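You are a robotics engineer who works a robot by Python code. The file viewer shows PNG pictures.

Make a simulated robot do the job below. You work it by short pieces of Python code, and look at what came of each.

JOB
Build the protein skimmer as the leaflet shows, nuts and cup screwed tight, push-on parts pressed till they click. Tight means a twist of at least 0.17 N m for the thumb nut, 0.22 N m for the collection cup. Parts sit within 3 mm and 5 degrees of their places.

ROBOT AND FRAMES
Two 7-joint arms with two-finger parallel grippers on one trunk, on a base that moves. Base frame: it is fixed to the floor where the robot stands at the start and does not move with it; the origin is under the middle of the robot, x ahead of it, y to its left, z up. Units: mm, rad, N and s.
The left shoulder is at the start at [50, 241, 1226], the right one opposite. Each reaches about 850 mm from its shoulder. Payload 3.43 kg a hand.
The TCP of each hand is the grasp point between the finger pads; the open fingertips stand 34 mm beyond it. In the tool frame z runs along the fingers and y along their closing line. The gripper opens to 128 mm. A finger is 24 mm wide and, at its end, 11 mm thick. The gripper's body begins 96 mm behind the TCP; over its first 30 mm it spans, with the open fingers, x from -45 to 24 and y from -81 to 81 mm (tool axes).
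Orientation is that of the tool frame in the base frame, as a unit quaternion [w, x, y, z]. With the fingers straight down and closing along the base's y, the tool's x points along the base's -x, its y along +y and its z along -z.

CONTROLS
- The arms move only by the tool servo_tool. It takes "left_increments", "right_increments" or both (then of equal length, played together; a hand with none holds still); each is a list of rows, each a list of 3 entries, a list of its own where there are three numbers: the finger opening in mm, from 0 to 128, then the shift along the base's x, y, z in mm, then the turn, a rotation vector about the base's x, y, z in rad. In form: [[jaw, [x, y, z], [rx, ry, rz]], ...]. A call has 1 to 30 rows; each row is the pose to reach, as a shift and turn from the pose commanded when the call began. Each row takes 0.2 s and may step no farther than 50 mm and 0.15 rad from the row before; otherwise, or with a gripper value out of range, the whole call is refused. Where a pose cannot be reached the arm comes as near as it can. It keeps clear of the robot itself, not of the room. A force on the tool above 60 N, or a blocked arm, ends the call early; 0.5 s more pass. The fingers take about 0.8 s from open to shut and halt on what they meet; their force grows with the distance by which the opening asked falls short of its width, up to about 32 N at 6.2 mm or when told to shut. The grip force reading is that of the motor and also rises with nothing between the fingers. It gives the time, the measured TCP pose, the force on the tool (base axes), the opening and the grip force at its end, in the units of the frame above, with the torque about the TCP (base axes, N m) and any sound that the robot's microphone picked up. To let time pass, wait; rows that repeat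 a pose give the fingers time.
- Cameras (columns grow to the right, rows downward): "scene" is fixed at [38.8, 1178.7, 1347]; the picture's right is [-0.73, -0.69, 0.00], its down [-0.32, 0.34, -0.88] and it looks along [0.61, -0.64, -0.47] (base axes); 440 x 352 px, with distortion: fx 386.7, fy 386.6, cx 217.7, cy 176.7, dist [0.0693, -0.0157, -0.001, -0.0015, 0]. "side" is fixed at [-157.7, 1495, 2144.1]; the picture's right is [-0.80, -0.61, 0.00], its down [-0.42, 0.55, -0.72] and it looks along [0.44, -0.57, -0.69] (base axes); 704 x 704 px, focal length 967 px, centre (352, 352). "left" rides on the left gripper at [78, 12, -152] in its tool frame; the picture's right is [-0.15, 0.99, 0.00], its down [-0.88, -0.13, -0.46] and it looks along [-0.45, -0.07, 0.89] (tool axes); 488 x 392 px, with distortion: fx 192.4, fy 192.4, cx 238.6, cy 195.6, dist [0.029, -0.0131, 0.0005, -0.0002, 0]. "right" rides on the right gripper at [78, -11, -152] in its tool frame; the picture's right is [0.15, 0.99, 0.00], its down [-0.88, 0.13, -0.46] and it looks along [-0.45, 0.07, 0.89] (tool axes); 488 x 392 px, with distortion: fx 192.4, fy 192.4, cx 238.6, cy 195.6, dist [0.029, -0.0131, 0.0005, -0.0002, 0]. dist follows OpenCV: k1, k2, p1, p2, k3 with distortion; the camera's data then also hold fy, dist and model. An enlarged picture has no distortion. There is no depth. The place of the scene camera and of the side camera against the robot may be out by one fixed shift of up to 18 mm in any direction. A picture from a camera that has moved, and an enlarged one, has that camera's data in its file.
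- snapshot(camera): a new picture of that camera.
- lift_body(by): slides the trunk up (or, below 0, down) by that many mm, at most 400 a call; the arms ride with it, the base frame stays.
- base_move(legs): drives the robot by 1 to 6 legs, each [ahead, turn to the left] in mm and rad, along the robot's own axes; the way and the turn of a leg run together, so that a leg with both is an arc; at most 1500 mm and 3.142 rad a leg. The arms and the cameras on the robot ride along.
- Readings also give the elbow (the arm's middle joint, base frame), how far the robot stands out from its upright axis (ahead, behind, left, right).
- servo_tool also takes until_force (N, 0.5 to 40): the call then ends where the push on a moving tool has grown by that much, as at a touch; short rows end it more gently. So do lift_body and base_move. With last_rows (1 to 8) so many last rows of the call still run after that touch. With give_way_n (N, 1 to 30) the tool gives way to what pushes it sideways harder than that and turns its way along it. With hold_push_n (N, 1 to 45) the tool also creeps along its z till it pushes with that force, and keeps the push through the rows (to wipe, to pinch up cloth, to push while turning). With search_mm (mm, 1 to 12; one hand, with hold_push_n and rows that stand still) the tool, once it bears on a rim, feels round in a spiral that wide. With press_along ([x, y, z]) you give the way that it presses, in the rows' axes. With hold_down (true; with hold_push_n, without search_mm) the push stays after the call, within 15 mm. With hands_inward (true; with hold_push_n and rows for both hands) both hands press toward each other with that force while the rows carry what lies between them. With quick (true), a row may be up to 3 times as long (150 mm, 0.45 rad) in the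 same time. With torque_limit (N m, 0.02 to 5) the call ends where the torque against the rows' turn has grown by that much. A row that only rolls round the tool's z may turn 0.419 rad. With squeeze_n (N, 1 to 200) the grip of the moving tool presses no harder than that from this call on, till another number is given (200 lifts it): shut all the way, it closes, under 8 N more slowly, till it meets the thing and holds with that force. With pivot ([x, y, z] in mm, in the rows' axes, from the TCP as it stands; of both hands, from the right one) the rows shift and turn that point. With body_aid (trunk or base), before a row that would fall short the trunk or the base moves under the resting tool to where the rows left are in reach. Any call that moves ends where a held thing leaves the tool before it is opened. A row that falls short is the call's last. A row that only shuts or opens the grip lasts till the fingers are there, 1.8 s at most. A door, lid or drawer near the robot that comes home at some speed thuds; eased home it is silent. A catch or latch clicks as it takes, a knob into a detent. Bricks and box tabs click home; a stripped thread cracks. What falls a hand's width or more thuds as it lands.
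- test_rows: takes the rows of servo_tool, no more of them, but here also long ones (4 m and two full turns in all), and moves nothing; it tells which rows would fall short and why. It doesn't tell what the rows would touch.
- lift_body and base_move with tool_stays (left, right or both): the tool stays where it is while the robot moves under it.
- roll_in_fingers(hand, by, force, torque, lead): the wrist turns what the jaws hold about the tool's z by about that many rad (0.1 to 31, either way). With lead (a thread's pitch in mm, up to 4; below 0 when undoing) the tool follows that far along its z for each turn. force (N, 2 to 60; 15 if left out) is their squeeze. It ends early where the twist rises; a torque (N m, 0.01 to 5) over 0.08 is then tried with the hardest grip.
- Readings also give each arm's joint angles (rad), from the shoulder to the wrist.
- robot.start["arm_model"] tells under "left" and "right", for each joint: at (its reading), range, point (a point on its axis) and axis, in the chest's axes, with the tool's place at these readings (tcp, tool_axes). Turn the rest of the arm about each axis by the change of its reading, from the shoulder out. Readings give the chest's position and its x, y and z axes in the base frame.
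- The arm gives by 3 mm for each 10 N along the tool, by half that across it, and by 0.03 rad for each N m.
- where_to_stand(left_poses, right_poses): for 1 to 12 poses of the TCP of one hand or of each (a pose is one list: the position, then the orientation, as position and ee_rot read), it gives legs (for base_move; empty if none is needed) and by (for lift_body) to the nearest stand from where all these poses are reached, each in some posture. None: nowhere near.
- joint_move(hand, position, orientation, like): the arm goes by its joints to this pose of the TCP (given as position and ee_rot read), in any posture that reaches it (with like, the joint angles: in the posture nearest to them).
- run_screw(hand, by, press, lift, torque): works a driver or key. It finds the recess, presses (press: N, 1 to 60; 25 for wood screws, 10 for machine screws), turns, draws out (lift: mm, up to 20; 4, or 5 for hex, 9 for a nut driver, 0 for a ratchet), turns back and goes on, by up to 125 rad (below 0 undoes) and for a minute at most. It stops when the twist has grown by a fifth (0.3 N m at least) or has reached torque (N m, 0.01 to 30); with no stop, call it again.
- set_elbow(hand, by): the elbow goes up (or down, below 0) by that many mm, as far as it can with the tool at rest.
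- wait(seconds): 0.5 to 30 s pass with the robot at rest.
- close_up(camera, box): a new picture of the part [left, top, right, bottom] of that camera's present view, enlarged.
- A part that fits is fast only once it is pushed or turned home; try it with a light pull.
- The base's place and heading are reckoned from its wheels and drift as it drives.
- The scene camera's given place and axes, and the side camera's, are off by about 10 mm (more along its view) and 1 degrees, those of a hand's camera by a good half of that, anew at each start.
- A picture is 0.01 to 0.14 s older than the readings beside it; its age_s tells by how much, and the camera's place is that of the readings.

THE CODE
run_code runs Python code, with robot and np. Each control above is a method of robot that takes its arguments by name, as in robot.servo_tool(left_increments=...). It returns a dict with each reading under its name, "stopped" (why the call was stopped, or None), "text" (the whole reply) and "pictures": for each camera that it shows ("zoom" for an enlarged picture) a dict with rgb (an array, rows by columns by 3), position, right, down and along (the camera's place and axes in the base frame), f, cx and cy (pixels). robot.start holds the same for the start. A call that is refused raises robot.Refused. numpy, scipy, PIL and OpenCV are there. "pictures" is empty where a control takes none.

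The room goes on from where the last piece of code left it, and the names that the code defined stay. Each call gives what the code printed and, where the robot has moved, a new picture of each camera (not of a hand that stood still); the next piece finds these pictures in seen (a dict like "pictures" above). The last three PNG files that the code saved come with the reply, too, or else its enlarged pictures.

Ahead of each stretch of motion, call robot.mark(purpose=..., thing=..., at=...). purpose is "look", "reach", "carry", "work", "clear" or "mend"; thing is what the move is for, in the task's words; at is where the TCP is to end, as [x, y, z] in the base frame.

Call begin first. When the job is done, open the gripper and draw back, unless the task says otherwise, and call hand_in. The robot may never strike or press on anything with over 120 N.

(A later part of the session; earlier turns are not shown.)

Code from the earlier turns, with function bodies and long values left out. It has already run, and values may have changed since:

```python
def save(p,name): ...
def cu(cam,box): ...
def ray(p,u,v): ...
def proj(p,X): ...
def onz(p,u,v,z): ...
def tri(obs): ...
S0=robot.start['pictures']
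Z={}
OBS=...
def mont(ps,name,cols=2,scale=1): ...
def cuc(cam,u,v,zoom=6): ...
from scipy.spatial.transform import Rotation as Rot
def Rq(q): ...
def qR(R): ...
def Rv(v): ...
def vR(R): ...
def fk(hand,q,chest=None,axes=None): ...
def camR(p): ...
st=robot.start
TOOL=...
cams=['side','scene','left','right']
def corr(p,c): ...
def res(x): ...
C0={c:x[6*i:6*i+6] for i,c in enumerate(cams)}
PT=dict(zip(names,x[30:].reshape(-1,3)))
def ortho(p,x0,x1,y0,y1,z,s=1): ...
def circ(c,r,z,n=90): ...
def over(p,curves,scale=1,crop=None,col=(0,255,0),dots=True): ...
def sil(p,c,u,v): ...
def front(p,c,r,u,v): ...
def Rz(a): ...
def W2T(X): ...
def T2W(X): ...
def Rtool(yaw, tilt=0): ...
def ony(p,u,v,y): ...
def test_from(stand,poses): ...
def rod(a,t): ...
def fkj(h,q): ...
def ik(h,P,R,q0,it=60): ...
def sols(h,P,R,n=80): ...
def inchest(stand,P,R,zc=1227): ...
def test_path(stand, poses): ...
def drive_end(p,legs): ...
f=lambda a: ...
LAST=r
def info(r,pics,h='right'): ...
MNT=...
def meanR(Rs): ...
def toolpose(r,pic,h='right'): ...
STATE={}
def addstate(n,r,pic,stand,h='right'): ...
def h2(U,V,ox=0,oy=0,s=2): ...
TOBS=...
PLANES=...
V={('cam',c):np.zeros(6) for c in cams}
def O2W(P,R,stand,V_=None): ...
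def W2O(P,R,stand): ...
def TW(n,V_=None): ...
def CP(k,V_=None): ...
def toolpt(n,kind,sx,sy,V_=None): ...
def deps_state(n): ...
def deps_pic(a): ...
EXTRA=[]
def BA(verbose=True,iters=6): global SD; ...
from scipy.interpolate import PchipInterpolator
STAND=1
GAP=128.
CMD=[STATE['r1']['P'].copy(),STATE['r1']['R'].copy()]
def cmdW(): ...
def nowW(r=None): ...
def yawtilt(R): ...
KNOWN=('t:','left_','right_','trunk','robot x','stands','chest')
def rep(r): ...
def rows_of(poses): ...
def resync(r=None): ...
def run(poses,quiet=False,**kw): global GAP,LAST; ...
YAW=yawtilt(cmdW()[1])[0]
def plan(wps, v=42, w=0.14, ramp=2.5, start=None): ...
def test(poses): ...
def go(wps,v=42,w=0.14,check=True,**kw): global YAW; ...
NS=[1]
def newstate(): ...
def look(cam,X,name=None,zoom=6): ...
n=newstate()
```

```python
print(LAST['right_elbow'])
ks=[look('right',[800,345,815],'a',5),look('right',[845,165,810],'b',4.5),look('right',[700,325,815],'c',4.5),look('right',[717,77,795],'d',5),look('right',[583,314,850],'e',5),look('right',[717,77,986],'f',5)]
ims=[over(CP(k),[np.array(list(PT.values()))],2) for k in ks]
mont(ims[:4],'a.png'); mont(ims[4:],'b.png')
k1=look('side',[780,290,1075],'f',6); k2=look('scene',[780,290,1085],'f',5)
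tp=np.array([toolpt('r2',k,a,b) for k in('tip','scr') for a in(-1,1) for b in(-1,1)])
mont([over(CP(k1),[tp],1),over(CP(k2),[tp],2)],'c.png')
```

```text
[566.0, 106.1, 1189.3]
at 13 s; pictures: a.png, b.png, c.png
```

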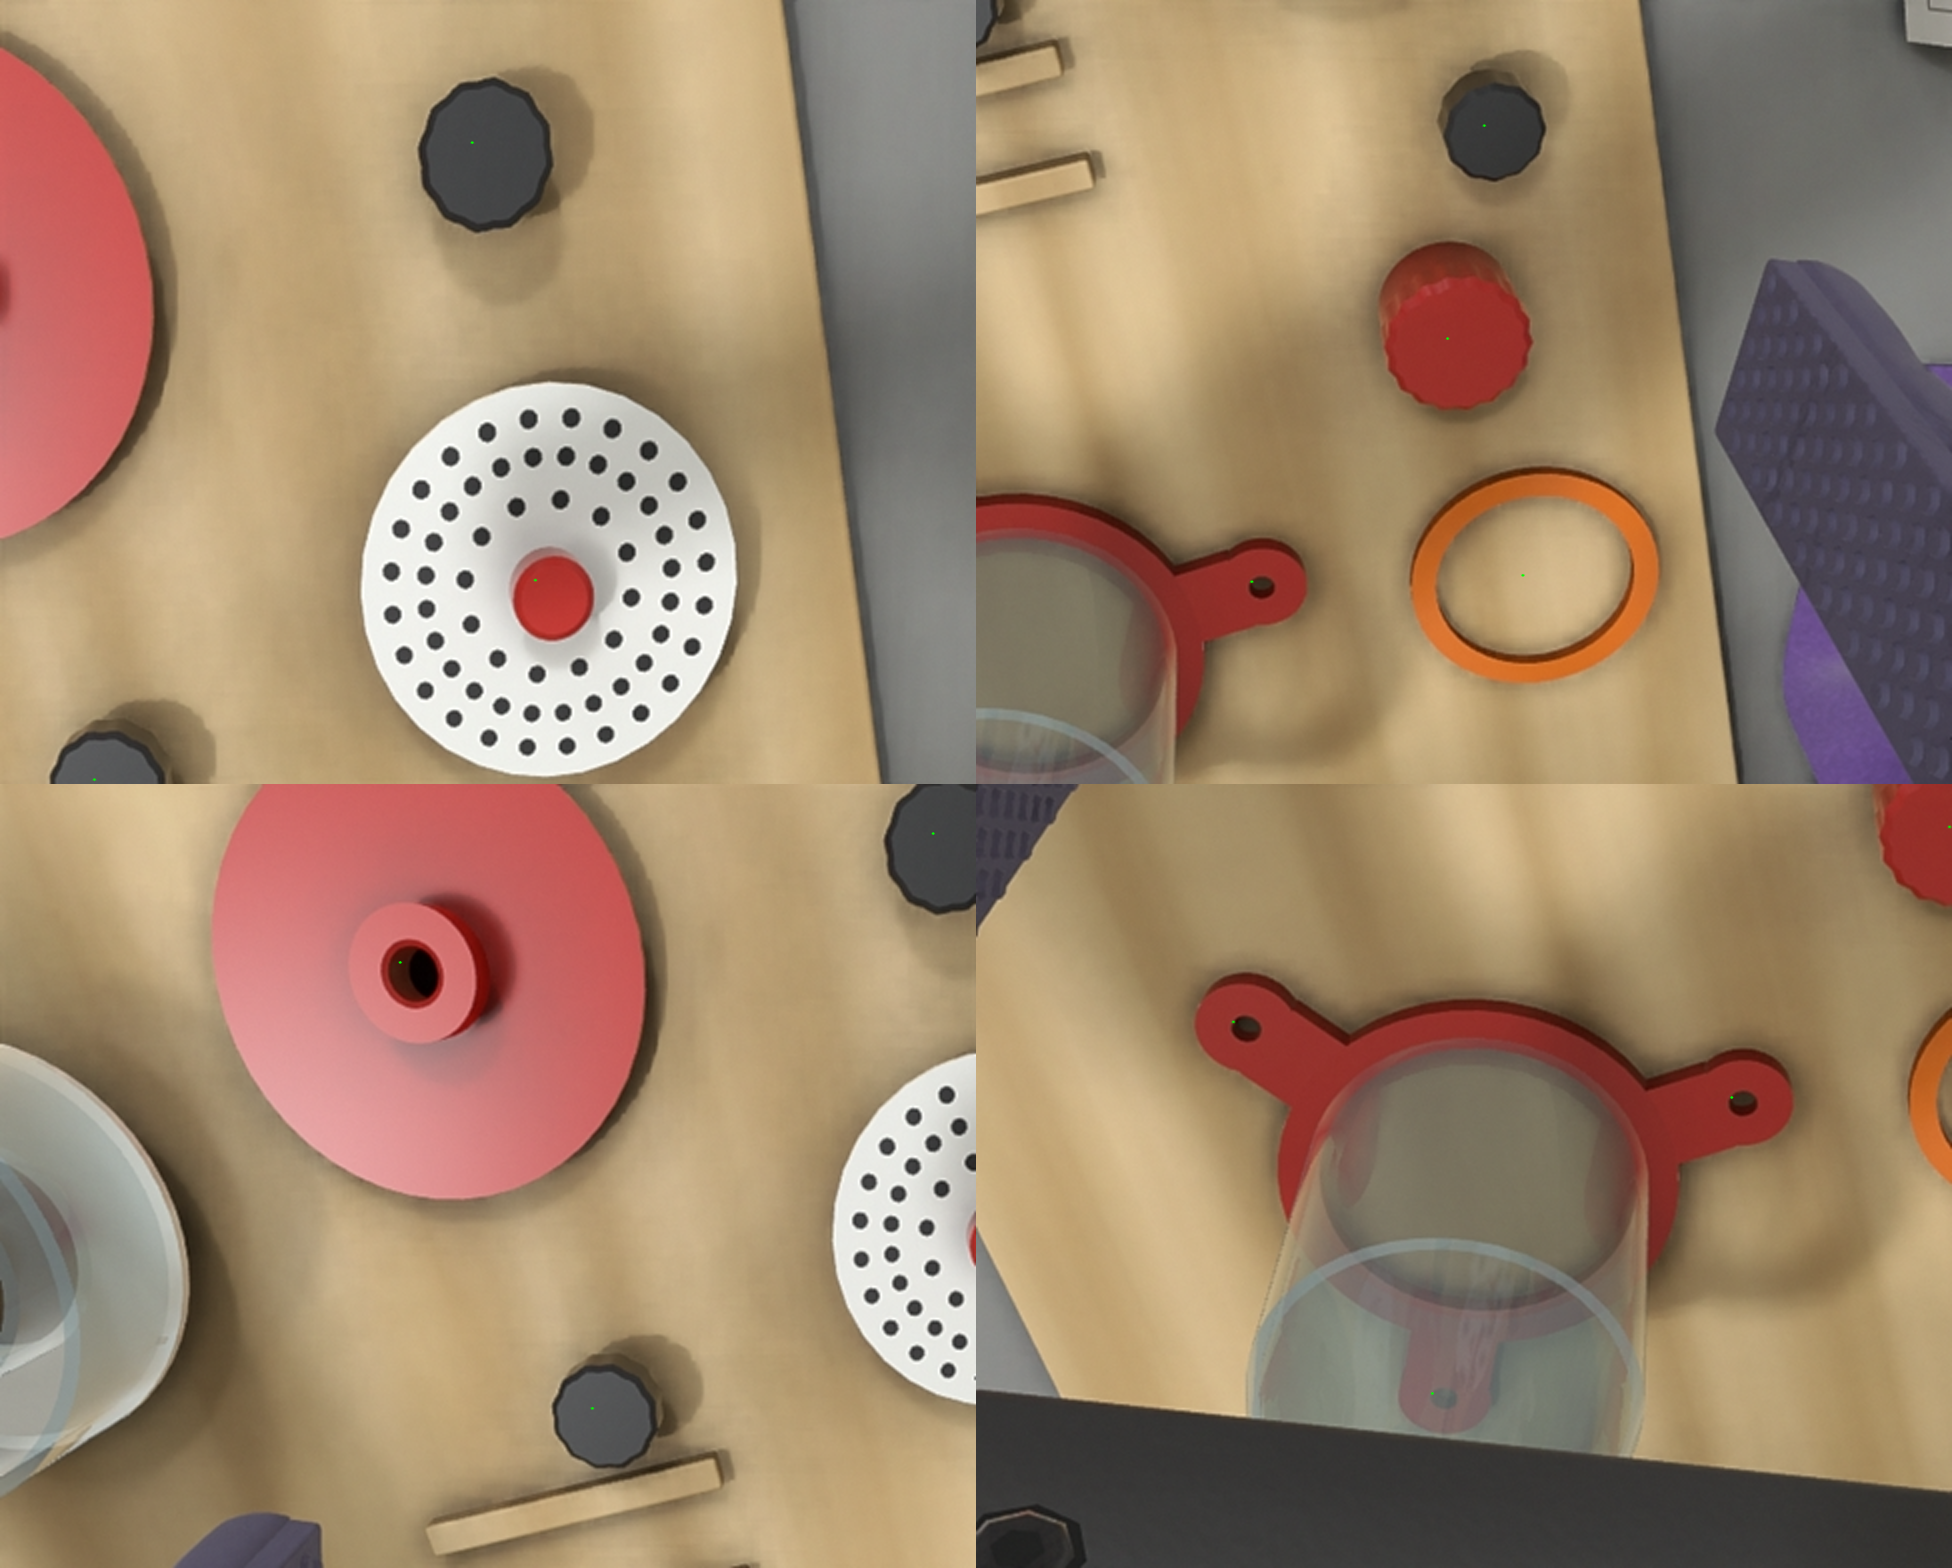

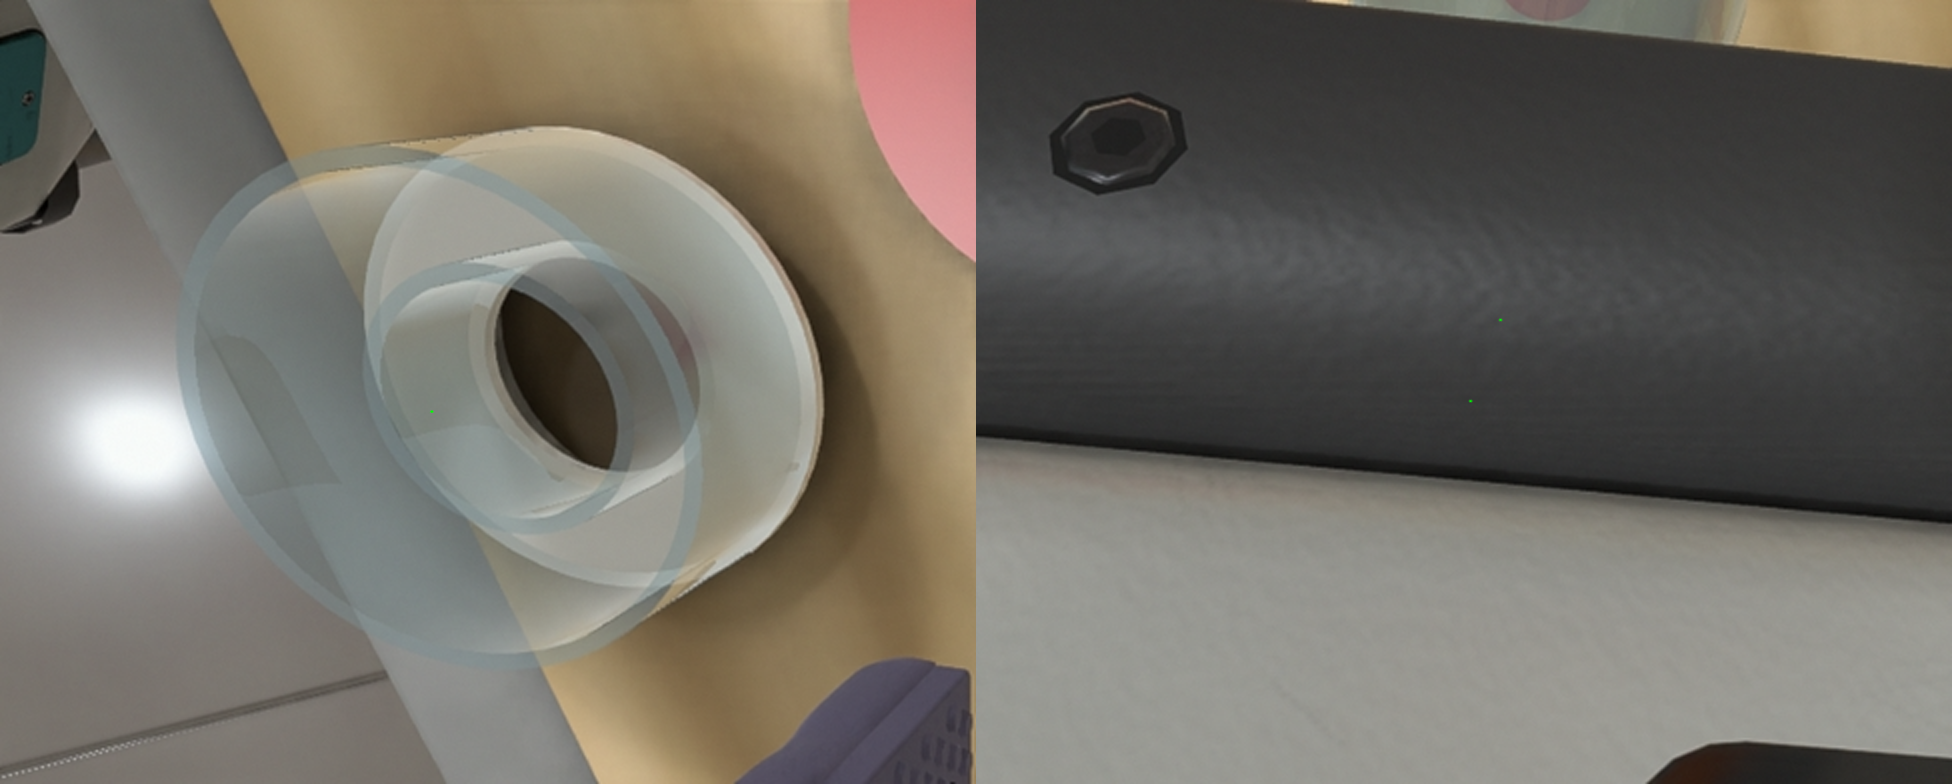

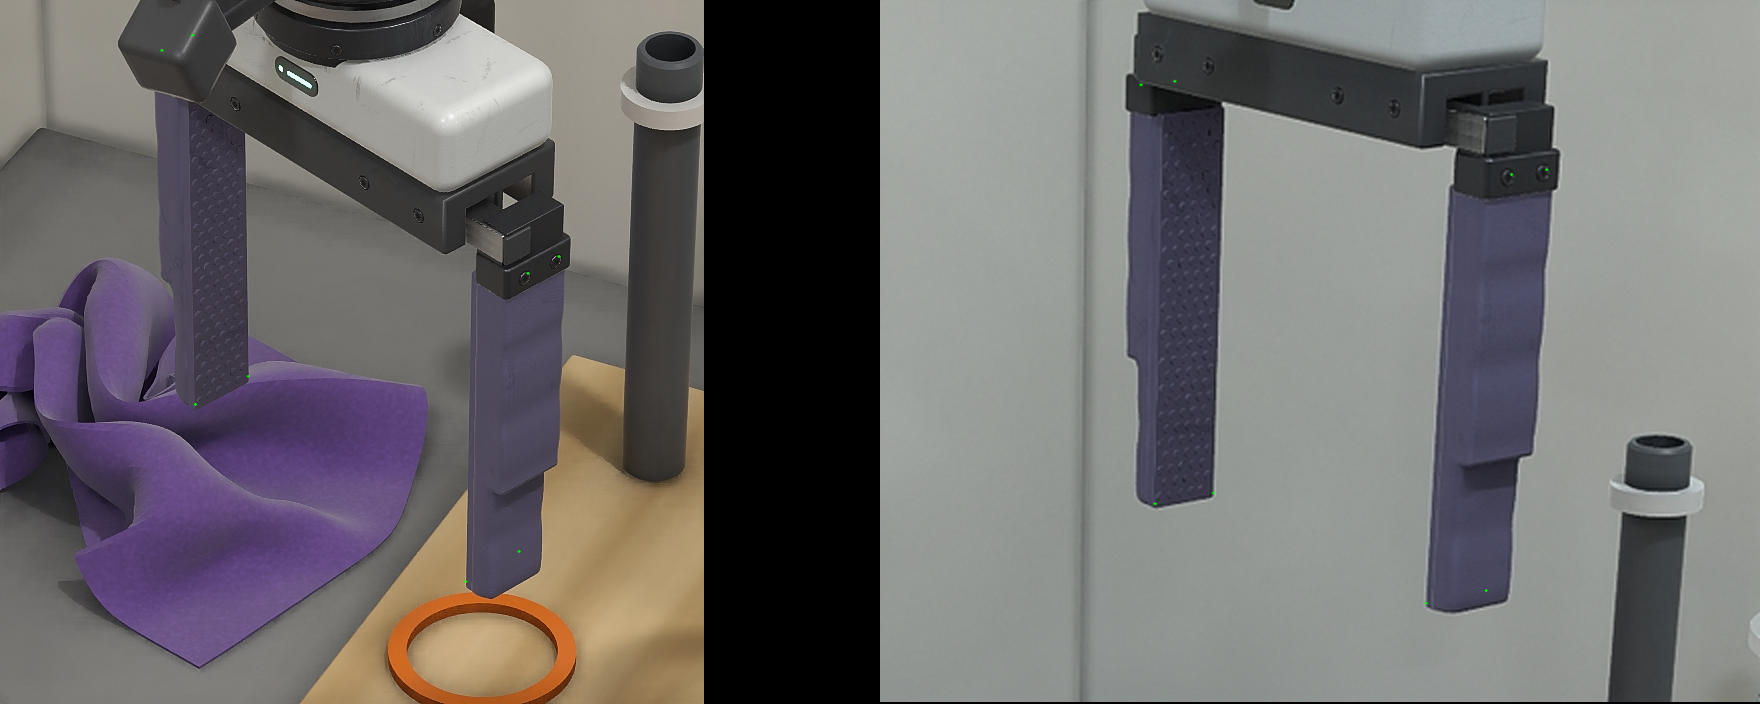

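```python
OBS['nut1']+=[(ks[0],*h2(486,155))]; OBS['diff']+=[(ks[0],*h2(553,598))]
OBS['nut2']+=[(ks[1],*h2(1495,132,976))]; OBS['cap']+=[(ks[1],*h2(1458,347,976))]; OBS['ring']+=[(ks[1],*h2(1535.5,581,976))]
OBS['ear1']+=[(ks[1],*h2(1262,587,976)),(ks[3],*h2(1743,1104,976,784))]; OBS['ear3']+=[(ks[3],*h2(1246,1029,976,784))]; OBS['ear2']+=[(ks[3],*h2(1444,1399,976,784))]
OBS['lid']+=[(ks[2],*h2(412,974,0,784))]; OBS['nut3']+=[(ks[2],*h2(604.5,1416,0,784))]
TOBS+=[(k1,'r2','scr',1,-1,525,277),(k1,'r2','scr',-1,-1,555.5,261.5),(k2,'r2','scr',1,-1,*h2(1508,177,880)),(k2,'r2','scr',-1,-1,*h2(1542,173,880))]
def toolpt(n,kind,sx,sy,V_=None):
    V_=V_ or V; t=V_[('tool',kind)]; P,R=TW(n,V_); return P+R@[sx*t[0],sy*((0 if kind[:2]=='rs' else STATE[n]['gap']/2)+t[1]),t[2]]
V[('tool','rs1')]=np.array([24,35,-104.]);V[('tool','rs2')]=np.array([24,56,-104.])
TOBS+=[(k1,'r2','rs1',1,1,235.5,103.5),(k1,'r2','rs1',1,-1,363.5,182.5),(k1,'r2','rs2',1,-1,418.5,215.5),
(k2,'r2','rs2',1,1,*h2(1158,54,880)),(k2,'r2','rs1',1,1,*h2(1208,66,880)),(k2,'r2','rs1',1,-1,*h2(1337,95,880)),(k2,'r2','rs2',1,-1,*h2(1394.5,108,880))]
kk=[]
for i,(u,v) in enumerate([(103,254),(172,260),(327,275),(387,282)]):
    p=cuc('right',u,v,3); p['state']='r2'; Z['right_2s%d'%i]=p; kk.append(p)
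mont(kk,'a.png',2)
BA(('cam','stand','tool'))
```

```text
cost 53.0 bad []
('cam', 'side') [ 9.22  2.16  8.18  6.48 -6.15  8.51] +- [1.9  2.05 3.4  1.15 1.05 1.24]
('cam', 'scene') [ -1.67   3.31   5.56 -12.58   1.18   1.41] +- [1.58 1.86 1.66 1.03 1.18 1.35]
('cam', 'left') [ 3.68  3.77 -0.93 -0.35 -0.41  0.41] +- [0.49 0.35 0.92 1.31 1.94 1.25]
('cam', 'right') [ 1.01 -1.56 -4.24 -3.11 -5.14  7.74] +- [0.44 0.44 0.86 1.6  1.51 1.38]
('tool', 'tip') [11.65  0.65 34.1 ] +- [0.1  0.25 0.49]
('tool', 'scr') [  6.47  18.75 -89.36] +- [0.14 0.6  0.81]
('stand', 1) [-3.1  -4.11  9.43] +- [0.92 1.07 1.53]
('tool', 'rs1') [  23.1    29.14 -104.63] +- [0.67 0.38 0.84]
('tool', 'rs2') [  22.99   53.35 -104.59] +- [0.77 0.65 0.9 ]
at 13 s; pictures: a.png
```

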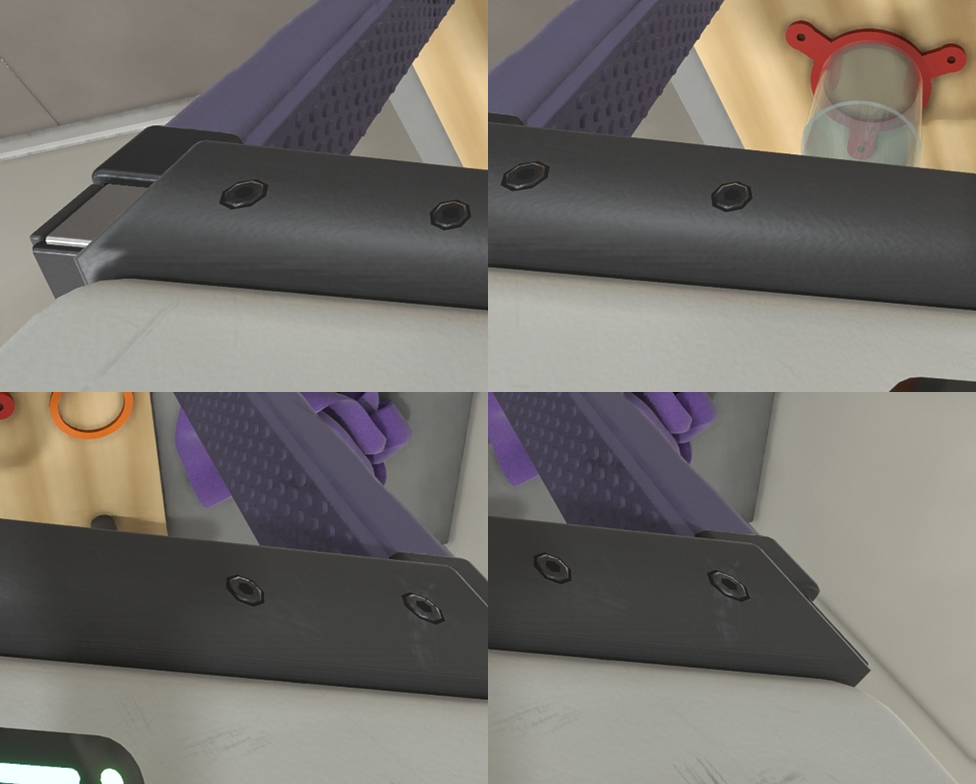

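```python
TOBS+=[('right_2s0','r2','rs2',1,-1,243.5,194.5),('right_2s1','r2','rs1',1,-1,731.5-488,196),('right_2s2','r2','rs1',1,1,245,590-392),('right_2s3','r2','rs2',1,1,729-488,585-392)]
BA(('cam','stand','tool','pt'))
def rep(r):
    P,R=nowW(r)
    print('t',r['t'],'P',P,'ypr',np.array(yawtilt(R)),'dcmd',P-cmdW()[0],'F',r['right_ft_force'],'T',r['right_wrist_torque'],'gap',r['right_finger_gap'],r['right_finger_force'],'q',np.array(r['right_joint angles']),'elbz',r['right_elbow'][2],'chz',r['chest position'][2],'|',r['stopped'],[l for l in r['text'].split('\n') if not l.startswith(KNOWN+('right joints allow',))])
pp=PT['pumptop']
go([([725,30,1055],-155,0,85),([pp[0],pp[1],1000],-172.5,0,70),([pp[0],pp[1],900],-172.5,0,66)])
n=newstate(); k=look('right',pp-[0,0,15],'a',3); k2=look('right',[767,-59,840],'b',3)
mont([over(CP(k),[pp],2),over(CP(k2),[pp],2)],'a.png')
```

```text
cost 53.8 bad []
('cam', 'side') [ 9.25  2.15  7.96  6.38 -6.14  8.51] +- [1.87 1.92 2.84 0.98 1.01 1.22]
('cam', 'scene') [ -1.64   3.25   5.42 -12.65   1.12   1.37] +- [1.53 1.63 1.4  0.91 1.15 1.34]
('cam', 'left') [ 3.71  3.77 -1.03 -0.36 -0.34  0.34] +- [0.47 0.34 0.85 1.24 1.84 1.22]
('cam', 'right') [ 1.01 -1.75 -4.34 -3.86 -4.96  7.87] +- [0.39 0.19 0.76 0.84 1.17 1.18]
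('tool', 'tip') [11.66  0.68 34.1 ] +- [0.1  0.22 0.49]
('tool', 'scr') [  6.47  18.66 -89.28] +- [0.14 0.46 0.67]
('pt', 'studA') [573.3  970.88 808.97] +- [1.14 1.27 1.13]
('pt', 'studB') [659.26 875.39 808.91] +- [1.16 1.17 1.14]
('pt', 'studC') [534.06 849.02 808.93] +- [1.   1.05 1.12]
('pt', 'sock') [610.23 793.23 818.73] +- [1.04 1.04 1.16]
('pt', 'pumptop') [693.61 -68.66 847.84] +- [0.93 0.97 1.17]
('pt', 'ear1') [789.79  98.33 794.63] +- [0.84 0.83 1.05]
('pt', 'ear2') [703.73   3.3  794.6 ] +- [0.8  0.78 1.04]
('pt', 'ear3') [664.49 125.46 794.63] +- [0.7  0.71 1.03]
('pt', 'nut1') [799.21 385.78 812.48] +- [0.8  0.94 0.97]
('pt', 'nut2') [848.03 237.51 812.49] +- [0.85 0.94 0.99]
('pt', 'nut3') [718.59 272.94 812.47] +- [0.7  0.8  0.97]
('pt', 'diff') [811.03 309.52 821.56] +- [0.81 0.94 1.07]
('pt', 'cap') [840.64 182.46 815.6 ] +- [0.93 1.04 1.24]
('pt', 'ring') [868.53  96.05 792.54] +- [1.08 1.22 1.43]
('pt', 'lid') [688.88 366.32 815.43] +- [0.7  0.87 0.97]
('pt', 'cup') [584.63 313.52 869.24] +- [1.03 1.51 1.46]
('pt', 'trayFL') [513.02 396.04 787.32] +- [1.05 1.08 1.48]
('pt', 'trayBL') [843.51 464.42 787.32] +- [2.21 2.26 1.5 ]
('pt', 'trayBR') [956.85 -85.95 787.32] +- [2.64 3.28 1.5 ]
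('pt', 'plFL') [479.97 968.72 792.75] +- [1.2  1.34 1.21]
('pt', 'plFR') [525.53 753.25 792.77] +- [1.08 1.06 1.21]
('pt', 'plBL') [ 659.46 1007.43  792.78] +- [1.42 1.48 1.22]
('pt', 'plBR') [705.3  791.13 792.8 ] +- [1.38 1.28 1.22]
('pt', 'pipetop') [889.42 -45.38 975.32] +- [2.92 4.12 2.83]
('pt', 'bodytop') [719.3   74.49 985.86] +- [2.26 3.49 2.51]
('stand', 1) [-3.23 -4.09  9.35] +- [0.74 1.   1.52]
('tool', 'rs1') [  23.22   29.15 -104.62] +- [0.42 0.23 0.73]
('tool', 'rs2') [  23.1    53.27 -104.55] +- [0.38 0.33 0.73]
t 16.4 P [693.79 -68.74 899.53] ypr [-172.46   -0.22    0.  ] dcmd [ 0.19 -0.07 -0.47] F [0.0, 0.2, -0.5] T [-0.03, -0.02, 0.04] gap 66.6 0.0 q [ 1.76  2.52 -1.76  1.18 -1.69  1.44 -0.51] elbz 1174.9 chz 1226.8 | None []
at 16 s; pictures: scene, right, side, a.png
```

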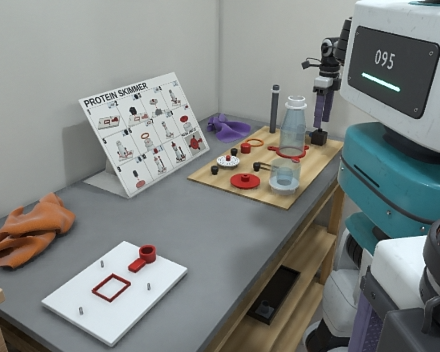

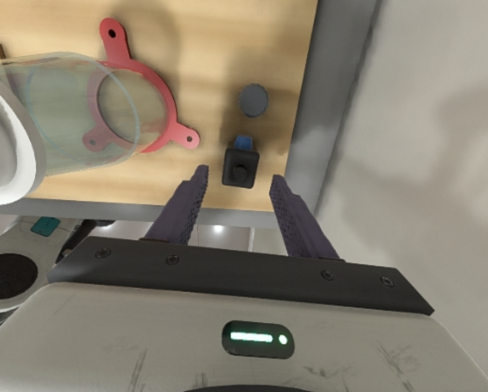

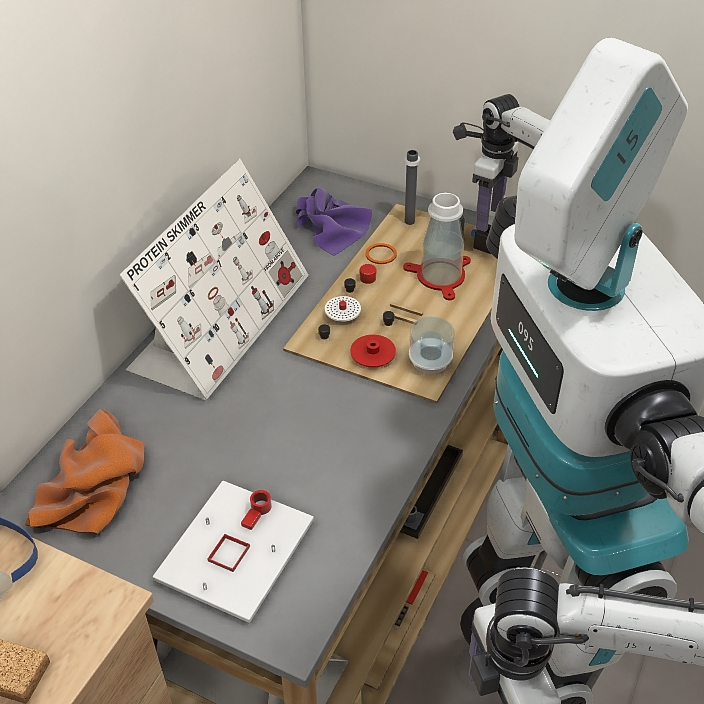

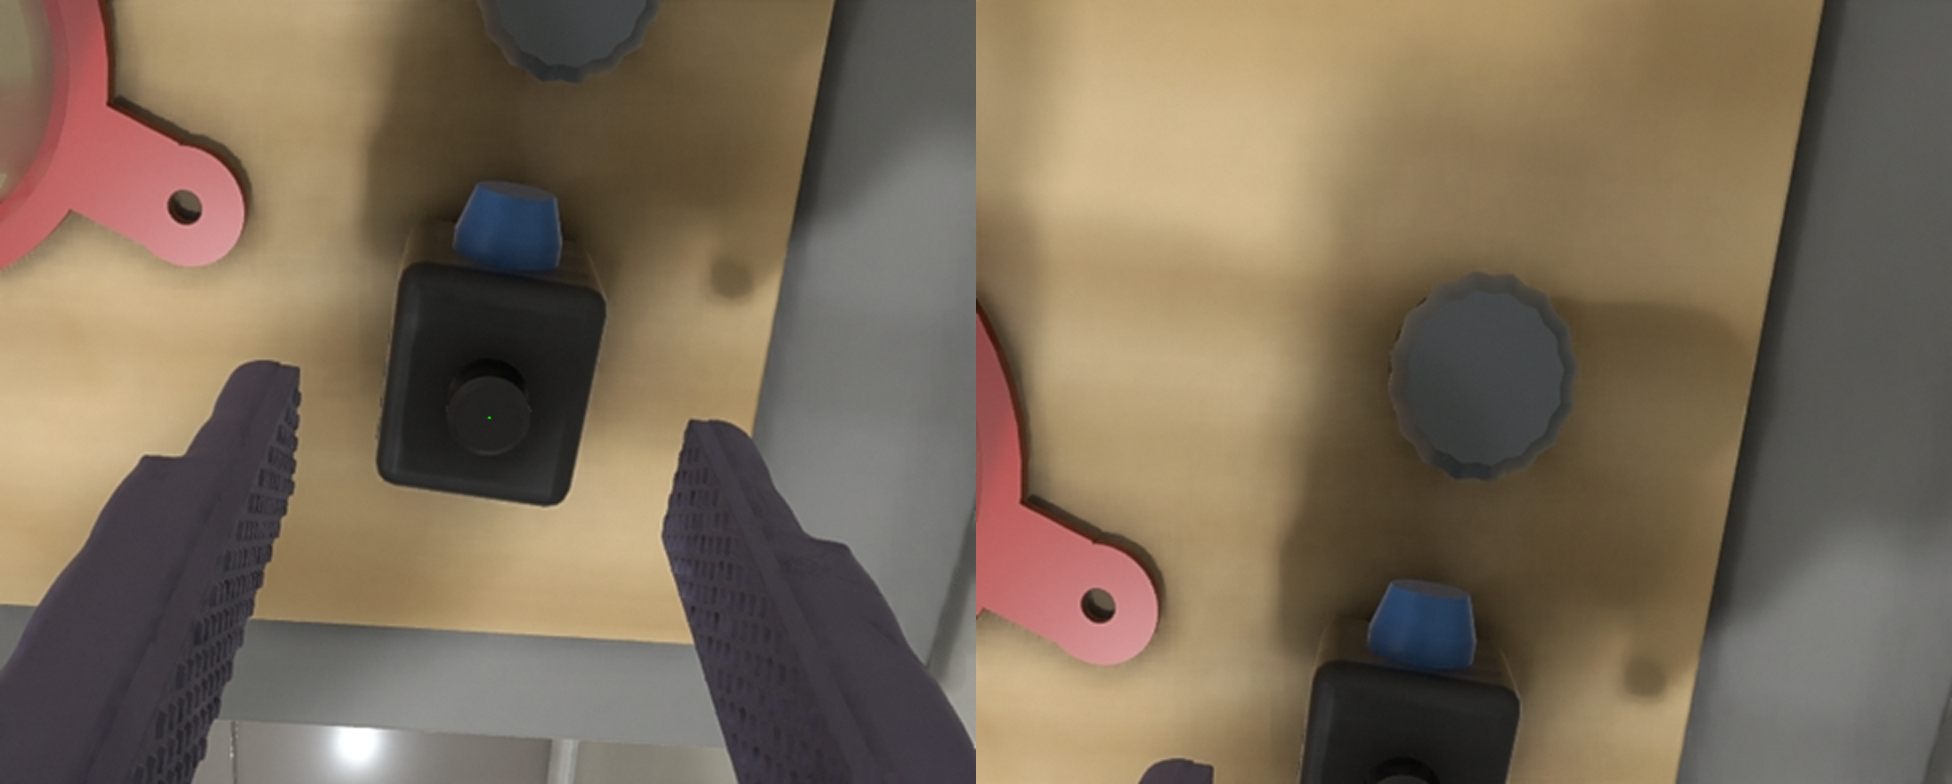

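```python
OBS['pumptop']+=[(k,*h2(489,416))]; OBS['ear2']+=[(k,*h2(185,208))]
OBS['sil']=[(k2,*h2(1484,376,976)),('scene_t1',241,122),('side_t1',370,252)]
BA(('sil','pumptop','stand'),4)
p=CP(k)
def ang(a,b): return np.degrees(np.arctan2(b[1]-a[1],b[0]-a[0]))
for a,b in [((398,485),(545,505)),((571,485),(605,310)),((377,455),(399,290))]:
    A=onz(p,*h2(*a),833);B=onz(p,*h2(*b),833);print(A,B,ang(A,B))
k3=look('right',[720,75,795],'c',2.4)
mont([ortho(p,660,740,-105,-30,833,10),over(CP(k3),[np.array(list(PT.values()))],2)],'a.png')
p=CP('r_1base')
mont([ortho(p,550,630,858,938,801,9),ortho(p,550,630,858,938,793.5,9),ortho(CP('side_0frame'),550,630,858,938,801,9),ortho(CP('scene_0frame'),550,630,858,938,801,9)],'b.png')
```

```text
cost 60.1 bad []
('pt', 'pumptop') [693.56 -68.7  847.86] +- [0.73 0.72 0.97]
('stand', 1) [-3.34 -4.05  9.08] +- [0.68 0.91 1.42]
('pt', 'sil') [769.26 -61.62 841.72] +- [0.8  0.81 1.07]
[668.2  -56.05 833.  ] [671.97 -87.29 833.  ] -83.11072776894196
[677.88 -91.23 833.  ] [715.48 -86.35 833.  ] 7.3894435765522655
[673.68 -50.23 833.  ] [708.58 -46.47 833.  ] 6.145472354351944
at 16 s; pictures: a.png, b.png
```

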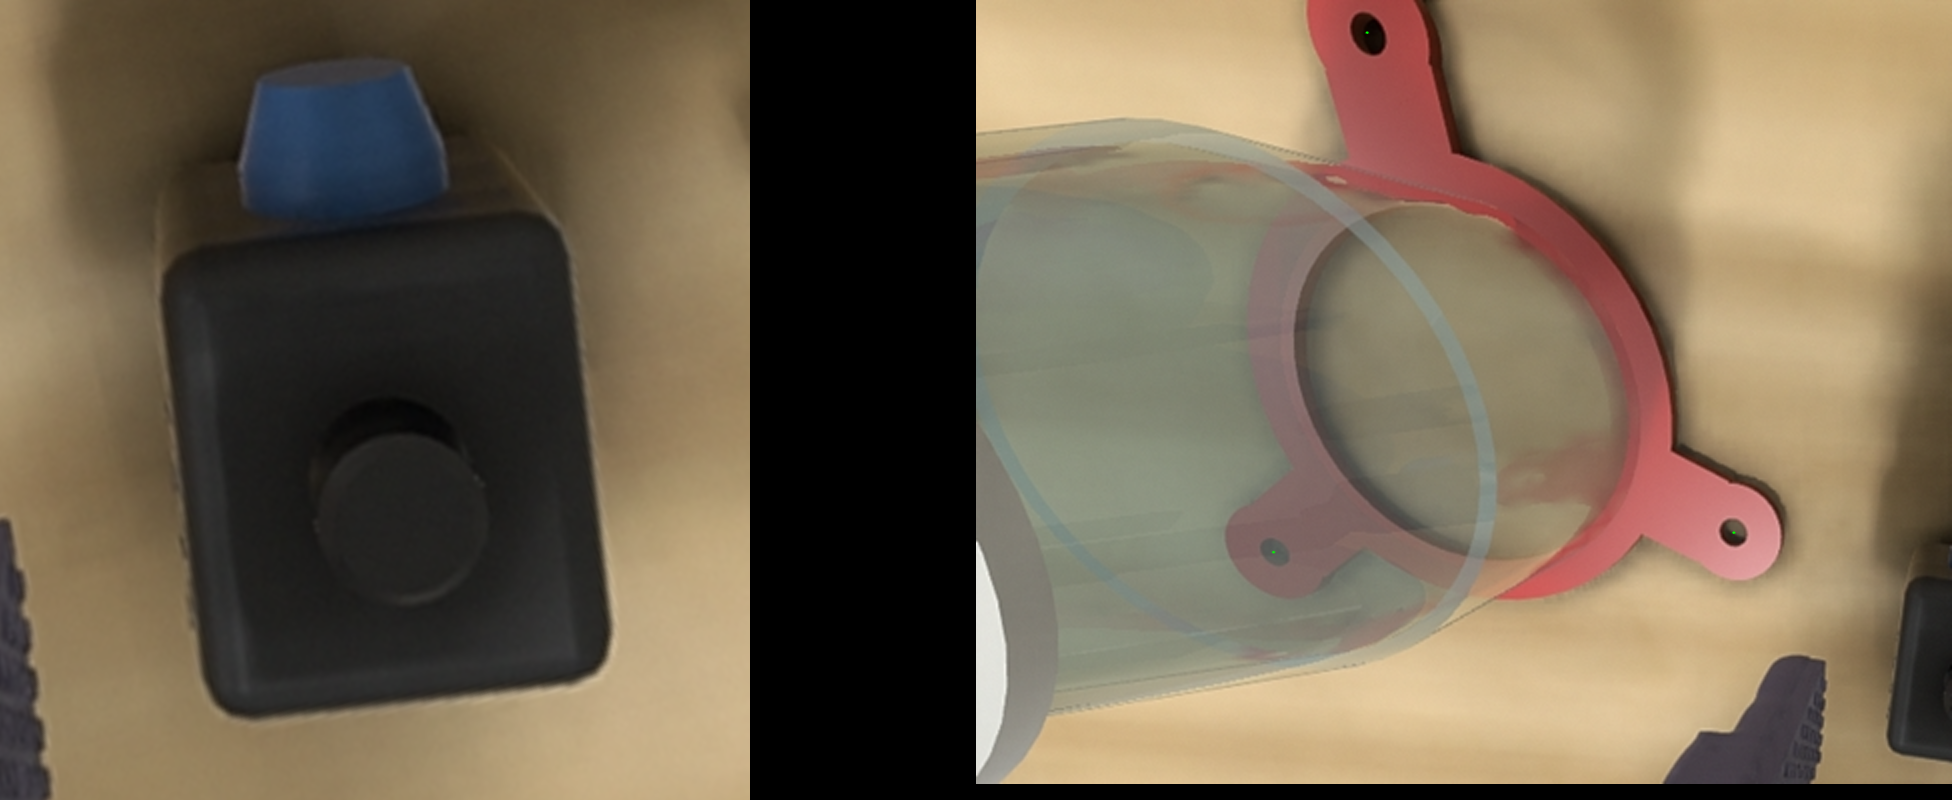

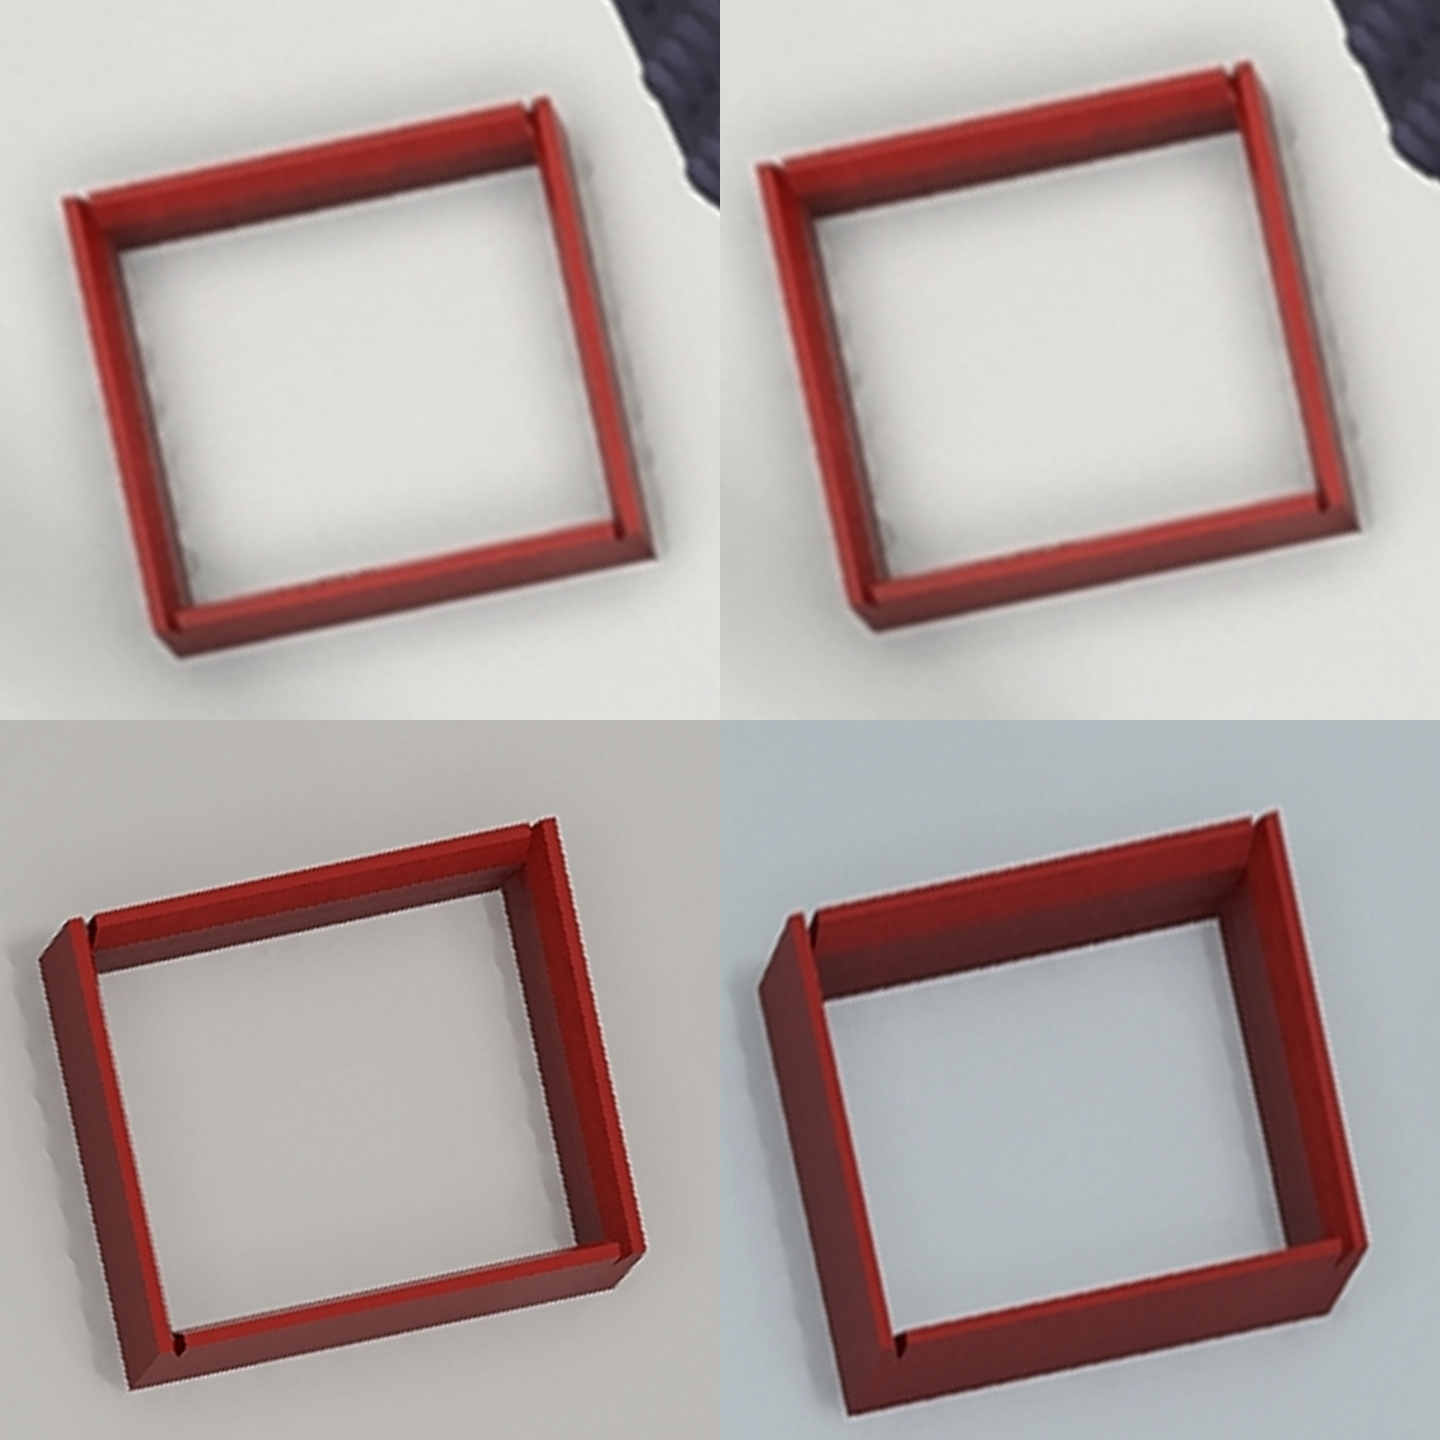

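```python
OBS['ear1']+=[(k3,*h2(1369,35,976))]; OBS['ear3']+=[(k3,*h2(1275,552,976))]
BA(False,3)
def grip(g,**kw):
    P,R=cmdW(); return run([(g,P,R)],**kw)
pp=PT['pumptop']
go([([pp[0],pp[1],840],-173.2,0,66)],v=25)
grip(0)
n=newstate(); k=look('right',pp-[0,0,15],'a',3)
mont([over(CP(k),[pp],2)],'a.png',1)
```

```text
cost 60.9 bad []
t 17.9 P [693.58 -68.86 839.53] ypr [-173.     -0.     -0.02] dcmd [-0.02 -0.14 -0.47] F [-0.4, -0.3, 0.9] T [0.0, 0.03, 0.02] gap 66.6 0.1 q [ 1.87  2.5  -1.9   1.08 -1.72  1.33 -0.53] elbz 1150.2 chz 1226.8 | None []
t 19.0 P [693.87 -68.72 839.82] ypr [-172.92   -0.09    0.04] dcmd [ 0.27 -0.   -0.18] F [-0.6, 0.3, -0.5] T [-0.01, -0.01, -0.05] gap 41.5 32.1 q [ 1.87  2.5  -1.9   1.09 -1.72  1.33 -0.53] elbz 1150.2 chz 1226.8 | None []
at 19 s; pictures: scene, right, side, a.png
```

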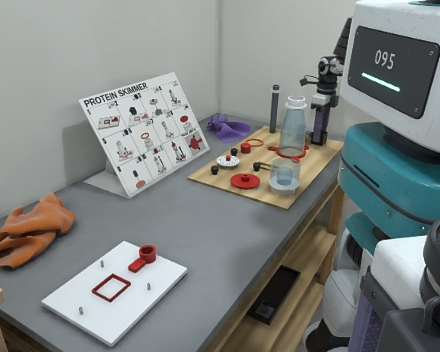

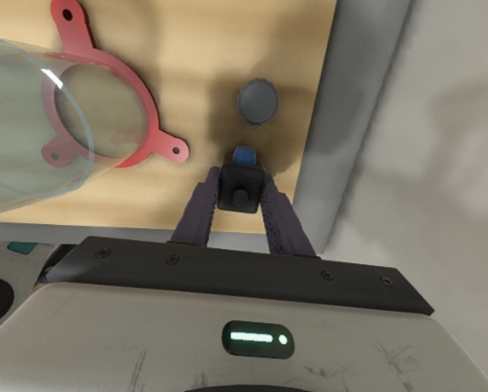

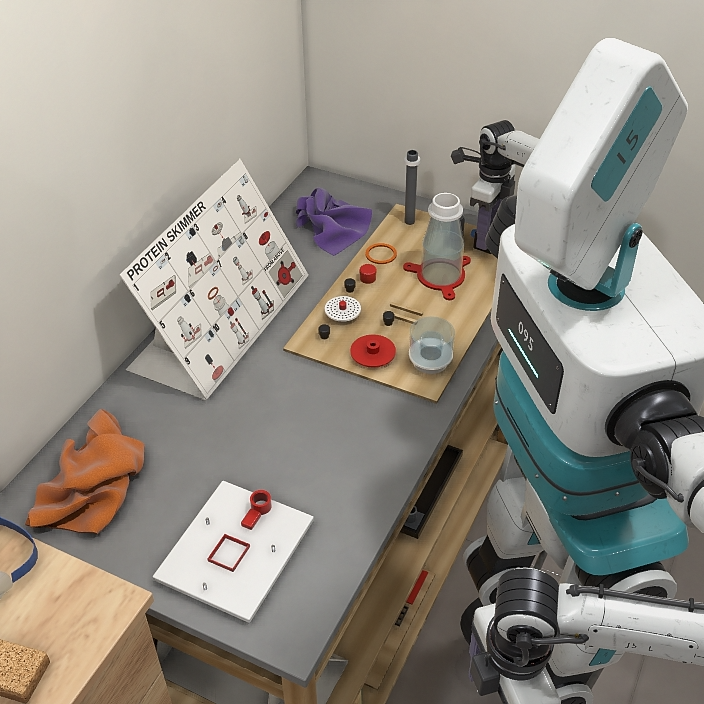

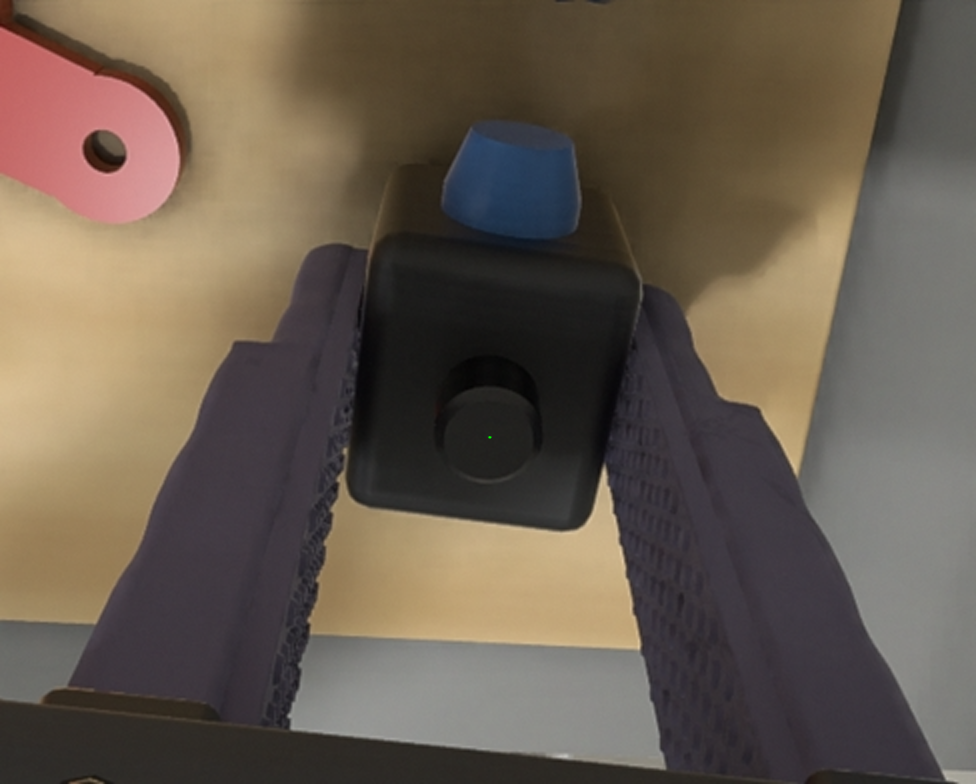

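```python
OBS['ear2']+=[(k,*h2(105,151))]
CEN=np.mean([PT[s] for s in('studA','studB','studC')],0); PYAW=ang(CEN,PT['studA']); print(CEN,PYAW,ang(PT['sock'],PT['studA']))
robot.mark(purpose='carry',thing='pump',at=[float(CEN[0]),float(CEN[1]),845])
wps=[([pp[0],pp[1],990],-172,0,0),([722,10,1057],-162,0,0),([765,170,1050],-145,0,0),([755,520,975],-112,0,0),([CEN[0]+10,CEN[1]-20,895],-80,0,0),([CEN[0],CEN[1],865],PYAW-180,0,0)]
ps=plan(wps,49); print(len(ps)); print(np.array([p[1] for p in ps])[:12])
go(wps,v=49)
n=newstate(); k=look('right',[*CEN[:2],820],'a',2.2); k1=look('side',[*CEN[:2],830],'a'); k2=look('scene',[*CEN[:2],820],'a',5)
def rect(c,yaw,a,b,z):
    pts=np.array([[a,b],[a,-b],[-a,-b],[-a,b],[a,b]]); pts=np.vstack([np.linspace(pts[i],pts[i+1],12) for i in range(4)])
    return (Rz(np.radians(yaw))@np.c_[pts,np.zeros(len(pts))].T).T+[c[0],c[1],z]
cv=[rect(CEN,PYAW,23,21,865-51.5),np.array([*CEN[:2],865+8]),np.array(list(PT.values()))]
mont([over(CP(k),cv,2)],'a.png',1); mont([over(CP(k1),cv,1),over(CP(k2),cv,2)],'b.png')
```

```text
[588.85 898.36 808.87] 102.1243724657343 101.74095207359501
27
[[ 693.6   -68.72  859.38]
 [ 693.6   -68.72  898.15]
 [ 693.6   -68.72  946.6 ]
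 [ 693.78  -68.24  995.02]
 [ 703.82  -41.69 1033.23]
 [ 718.2    -1.52 1055.43]
 [ 734.13   44.09 1056.46]
 [ 750.29   89.73 1054.66]
 [ 762.04  136.63 1052.09]
 [ 764.98  184.8  1048.82]
 [ 764.59  232.83 1042.51]
 [ 763.82  280.43 1033.49]]
t 24.9 P [588.21 899.3  866.09] ypr [-77.84   0.07   0.24] dcmd [-0.64  0.94  1.09] F [0.4, 0.5, -1.9] T [-0.01, 0.0, 0.04] gap 41.5 32.4 q [ 1.34  0.1  -1.55  0.78 -1.74  1.41 -0.14] elbz 1151.3 chz 1225.5 | None []
at 25 s; pictures: scene, right, side, a.png, b.png
```

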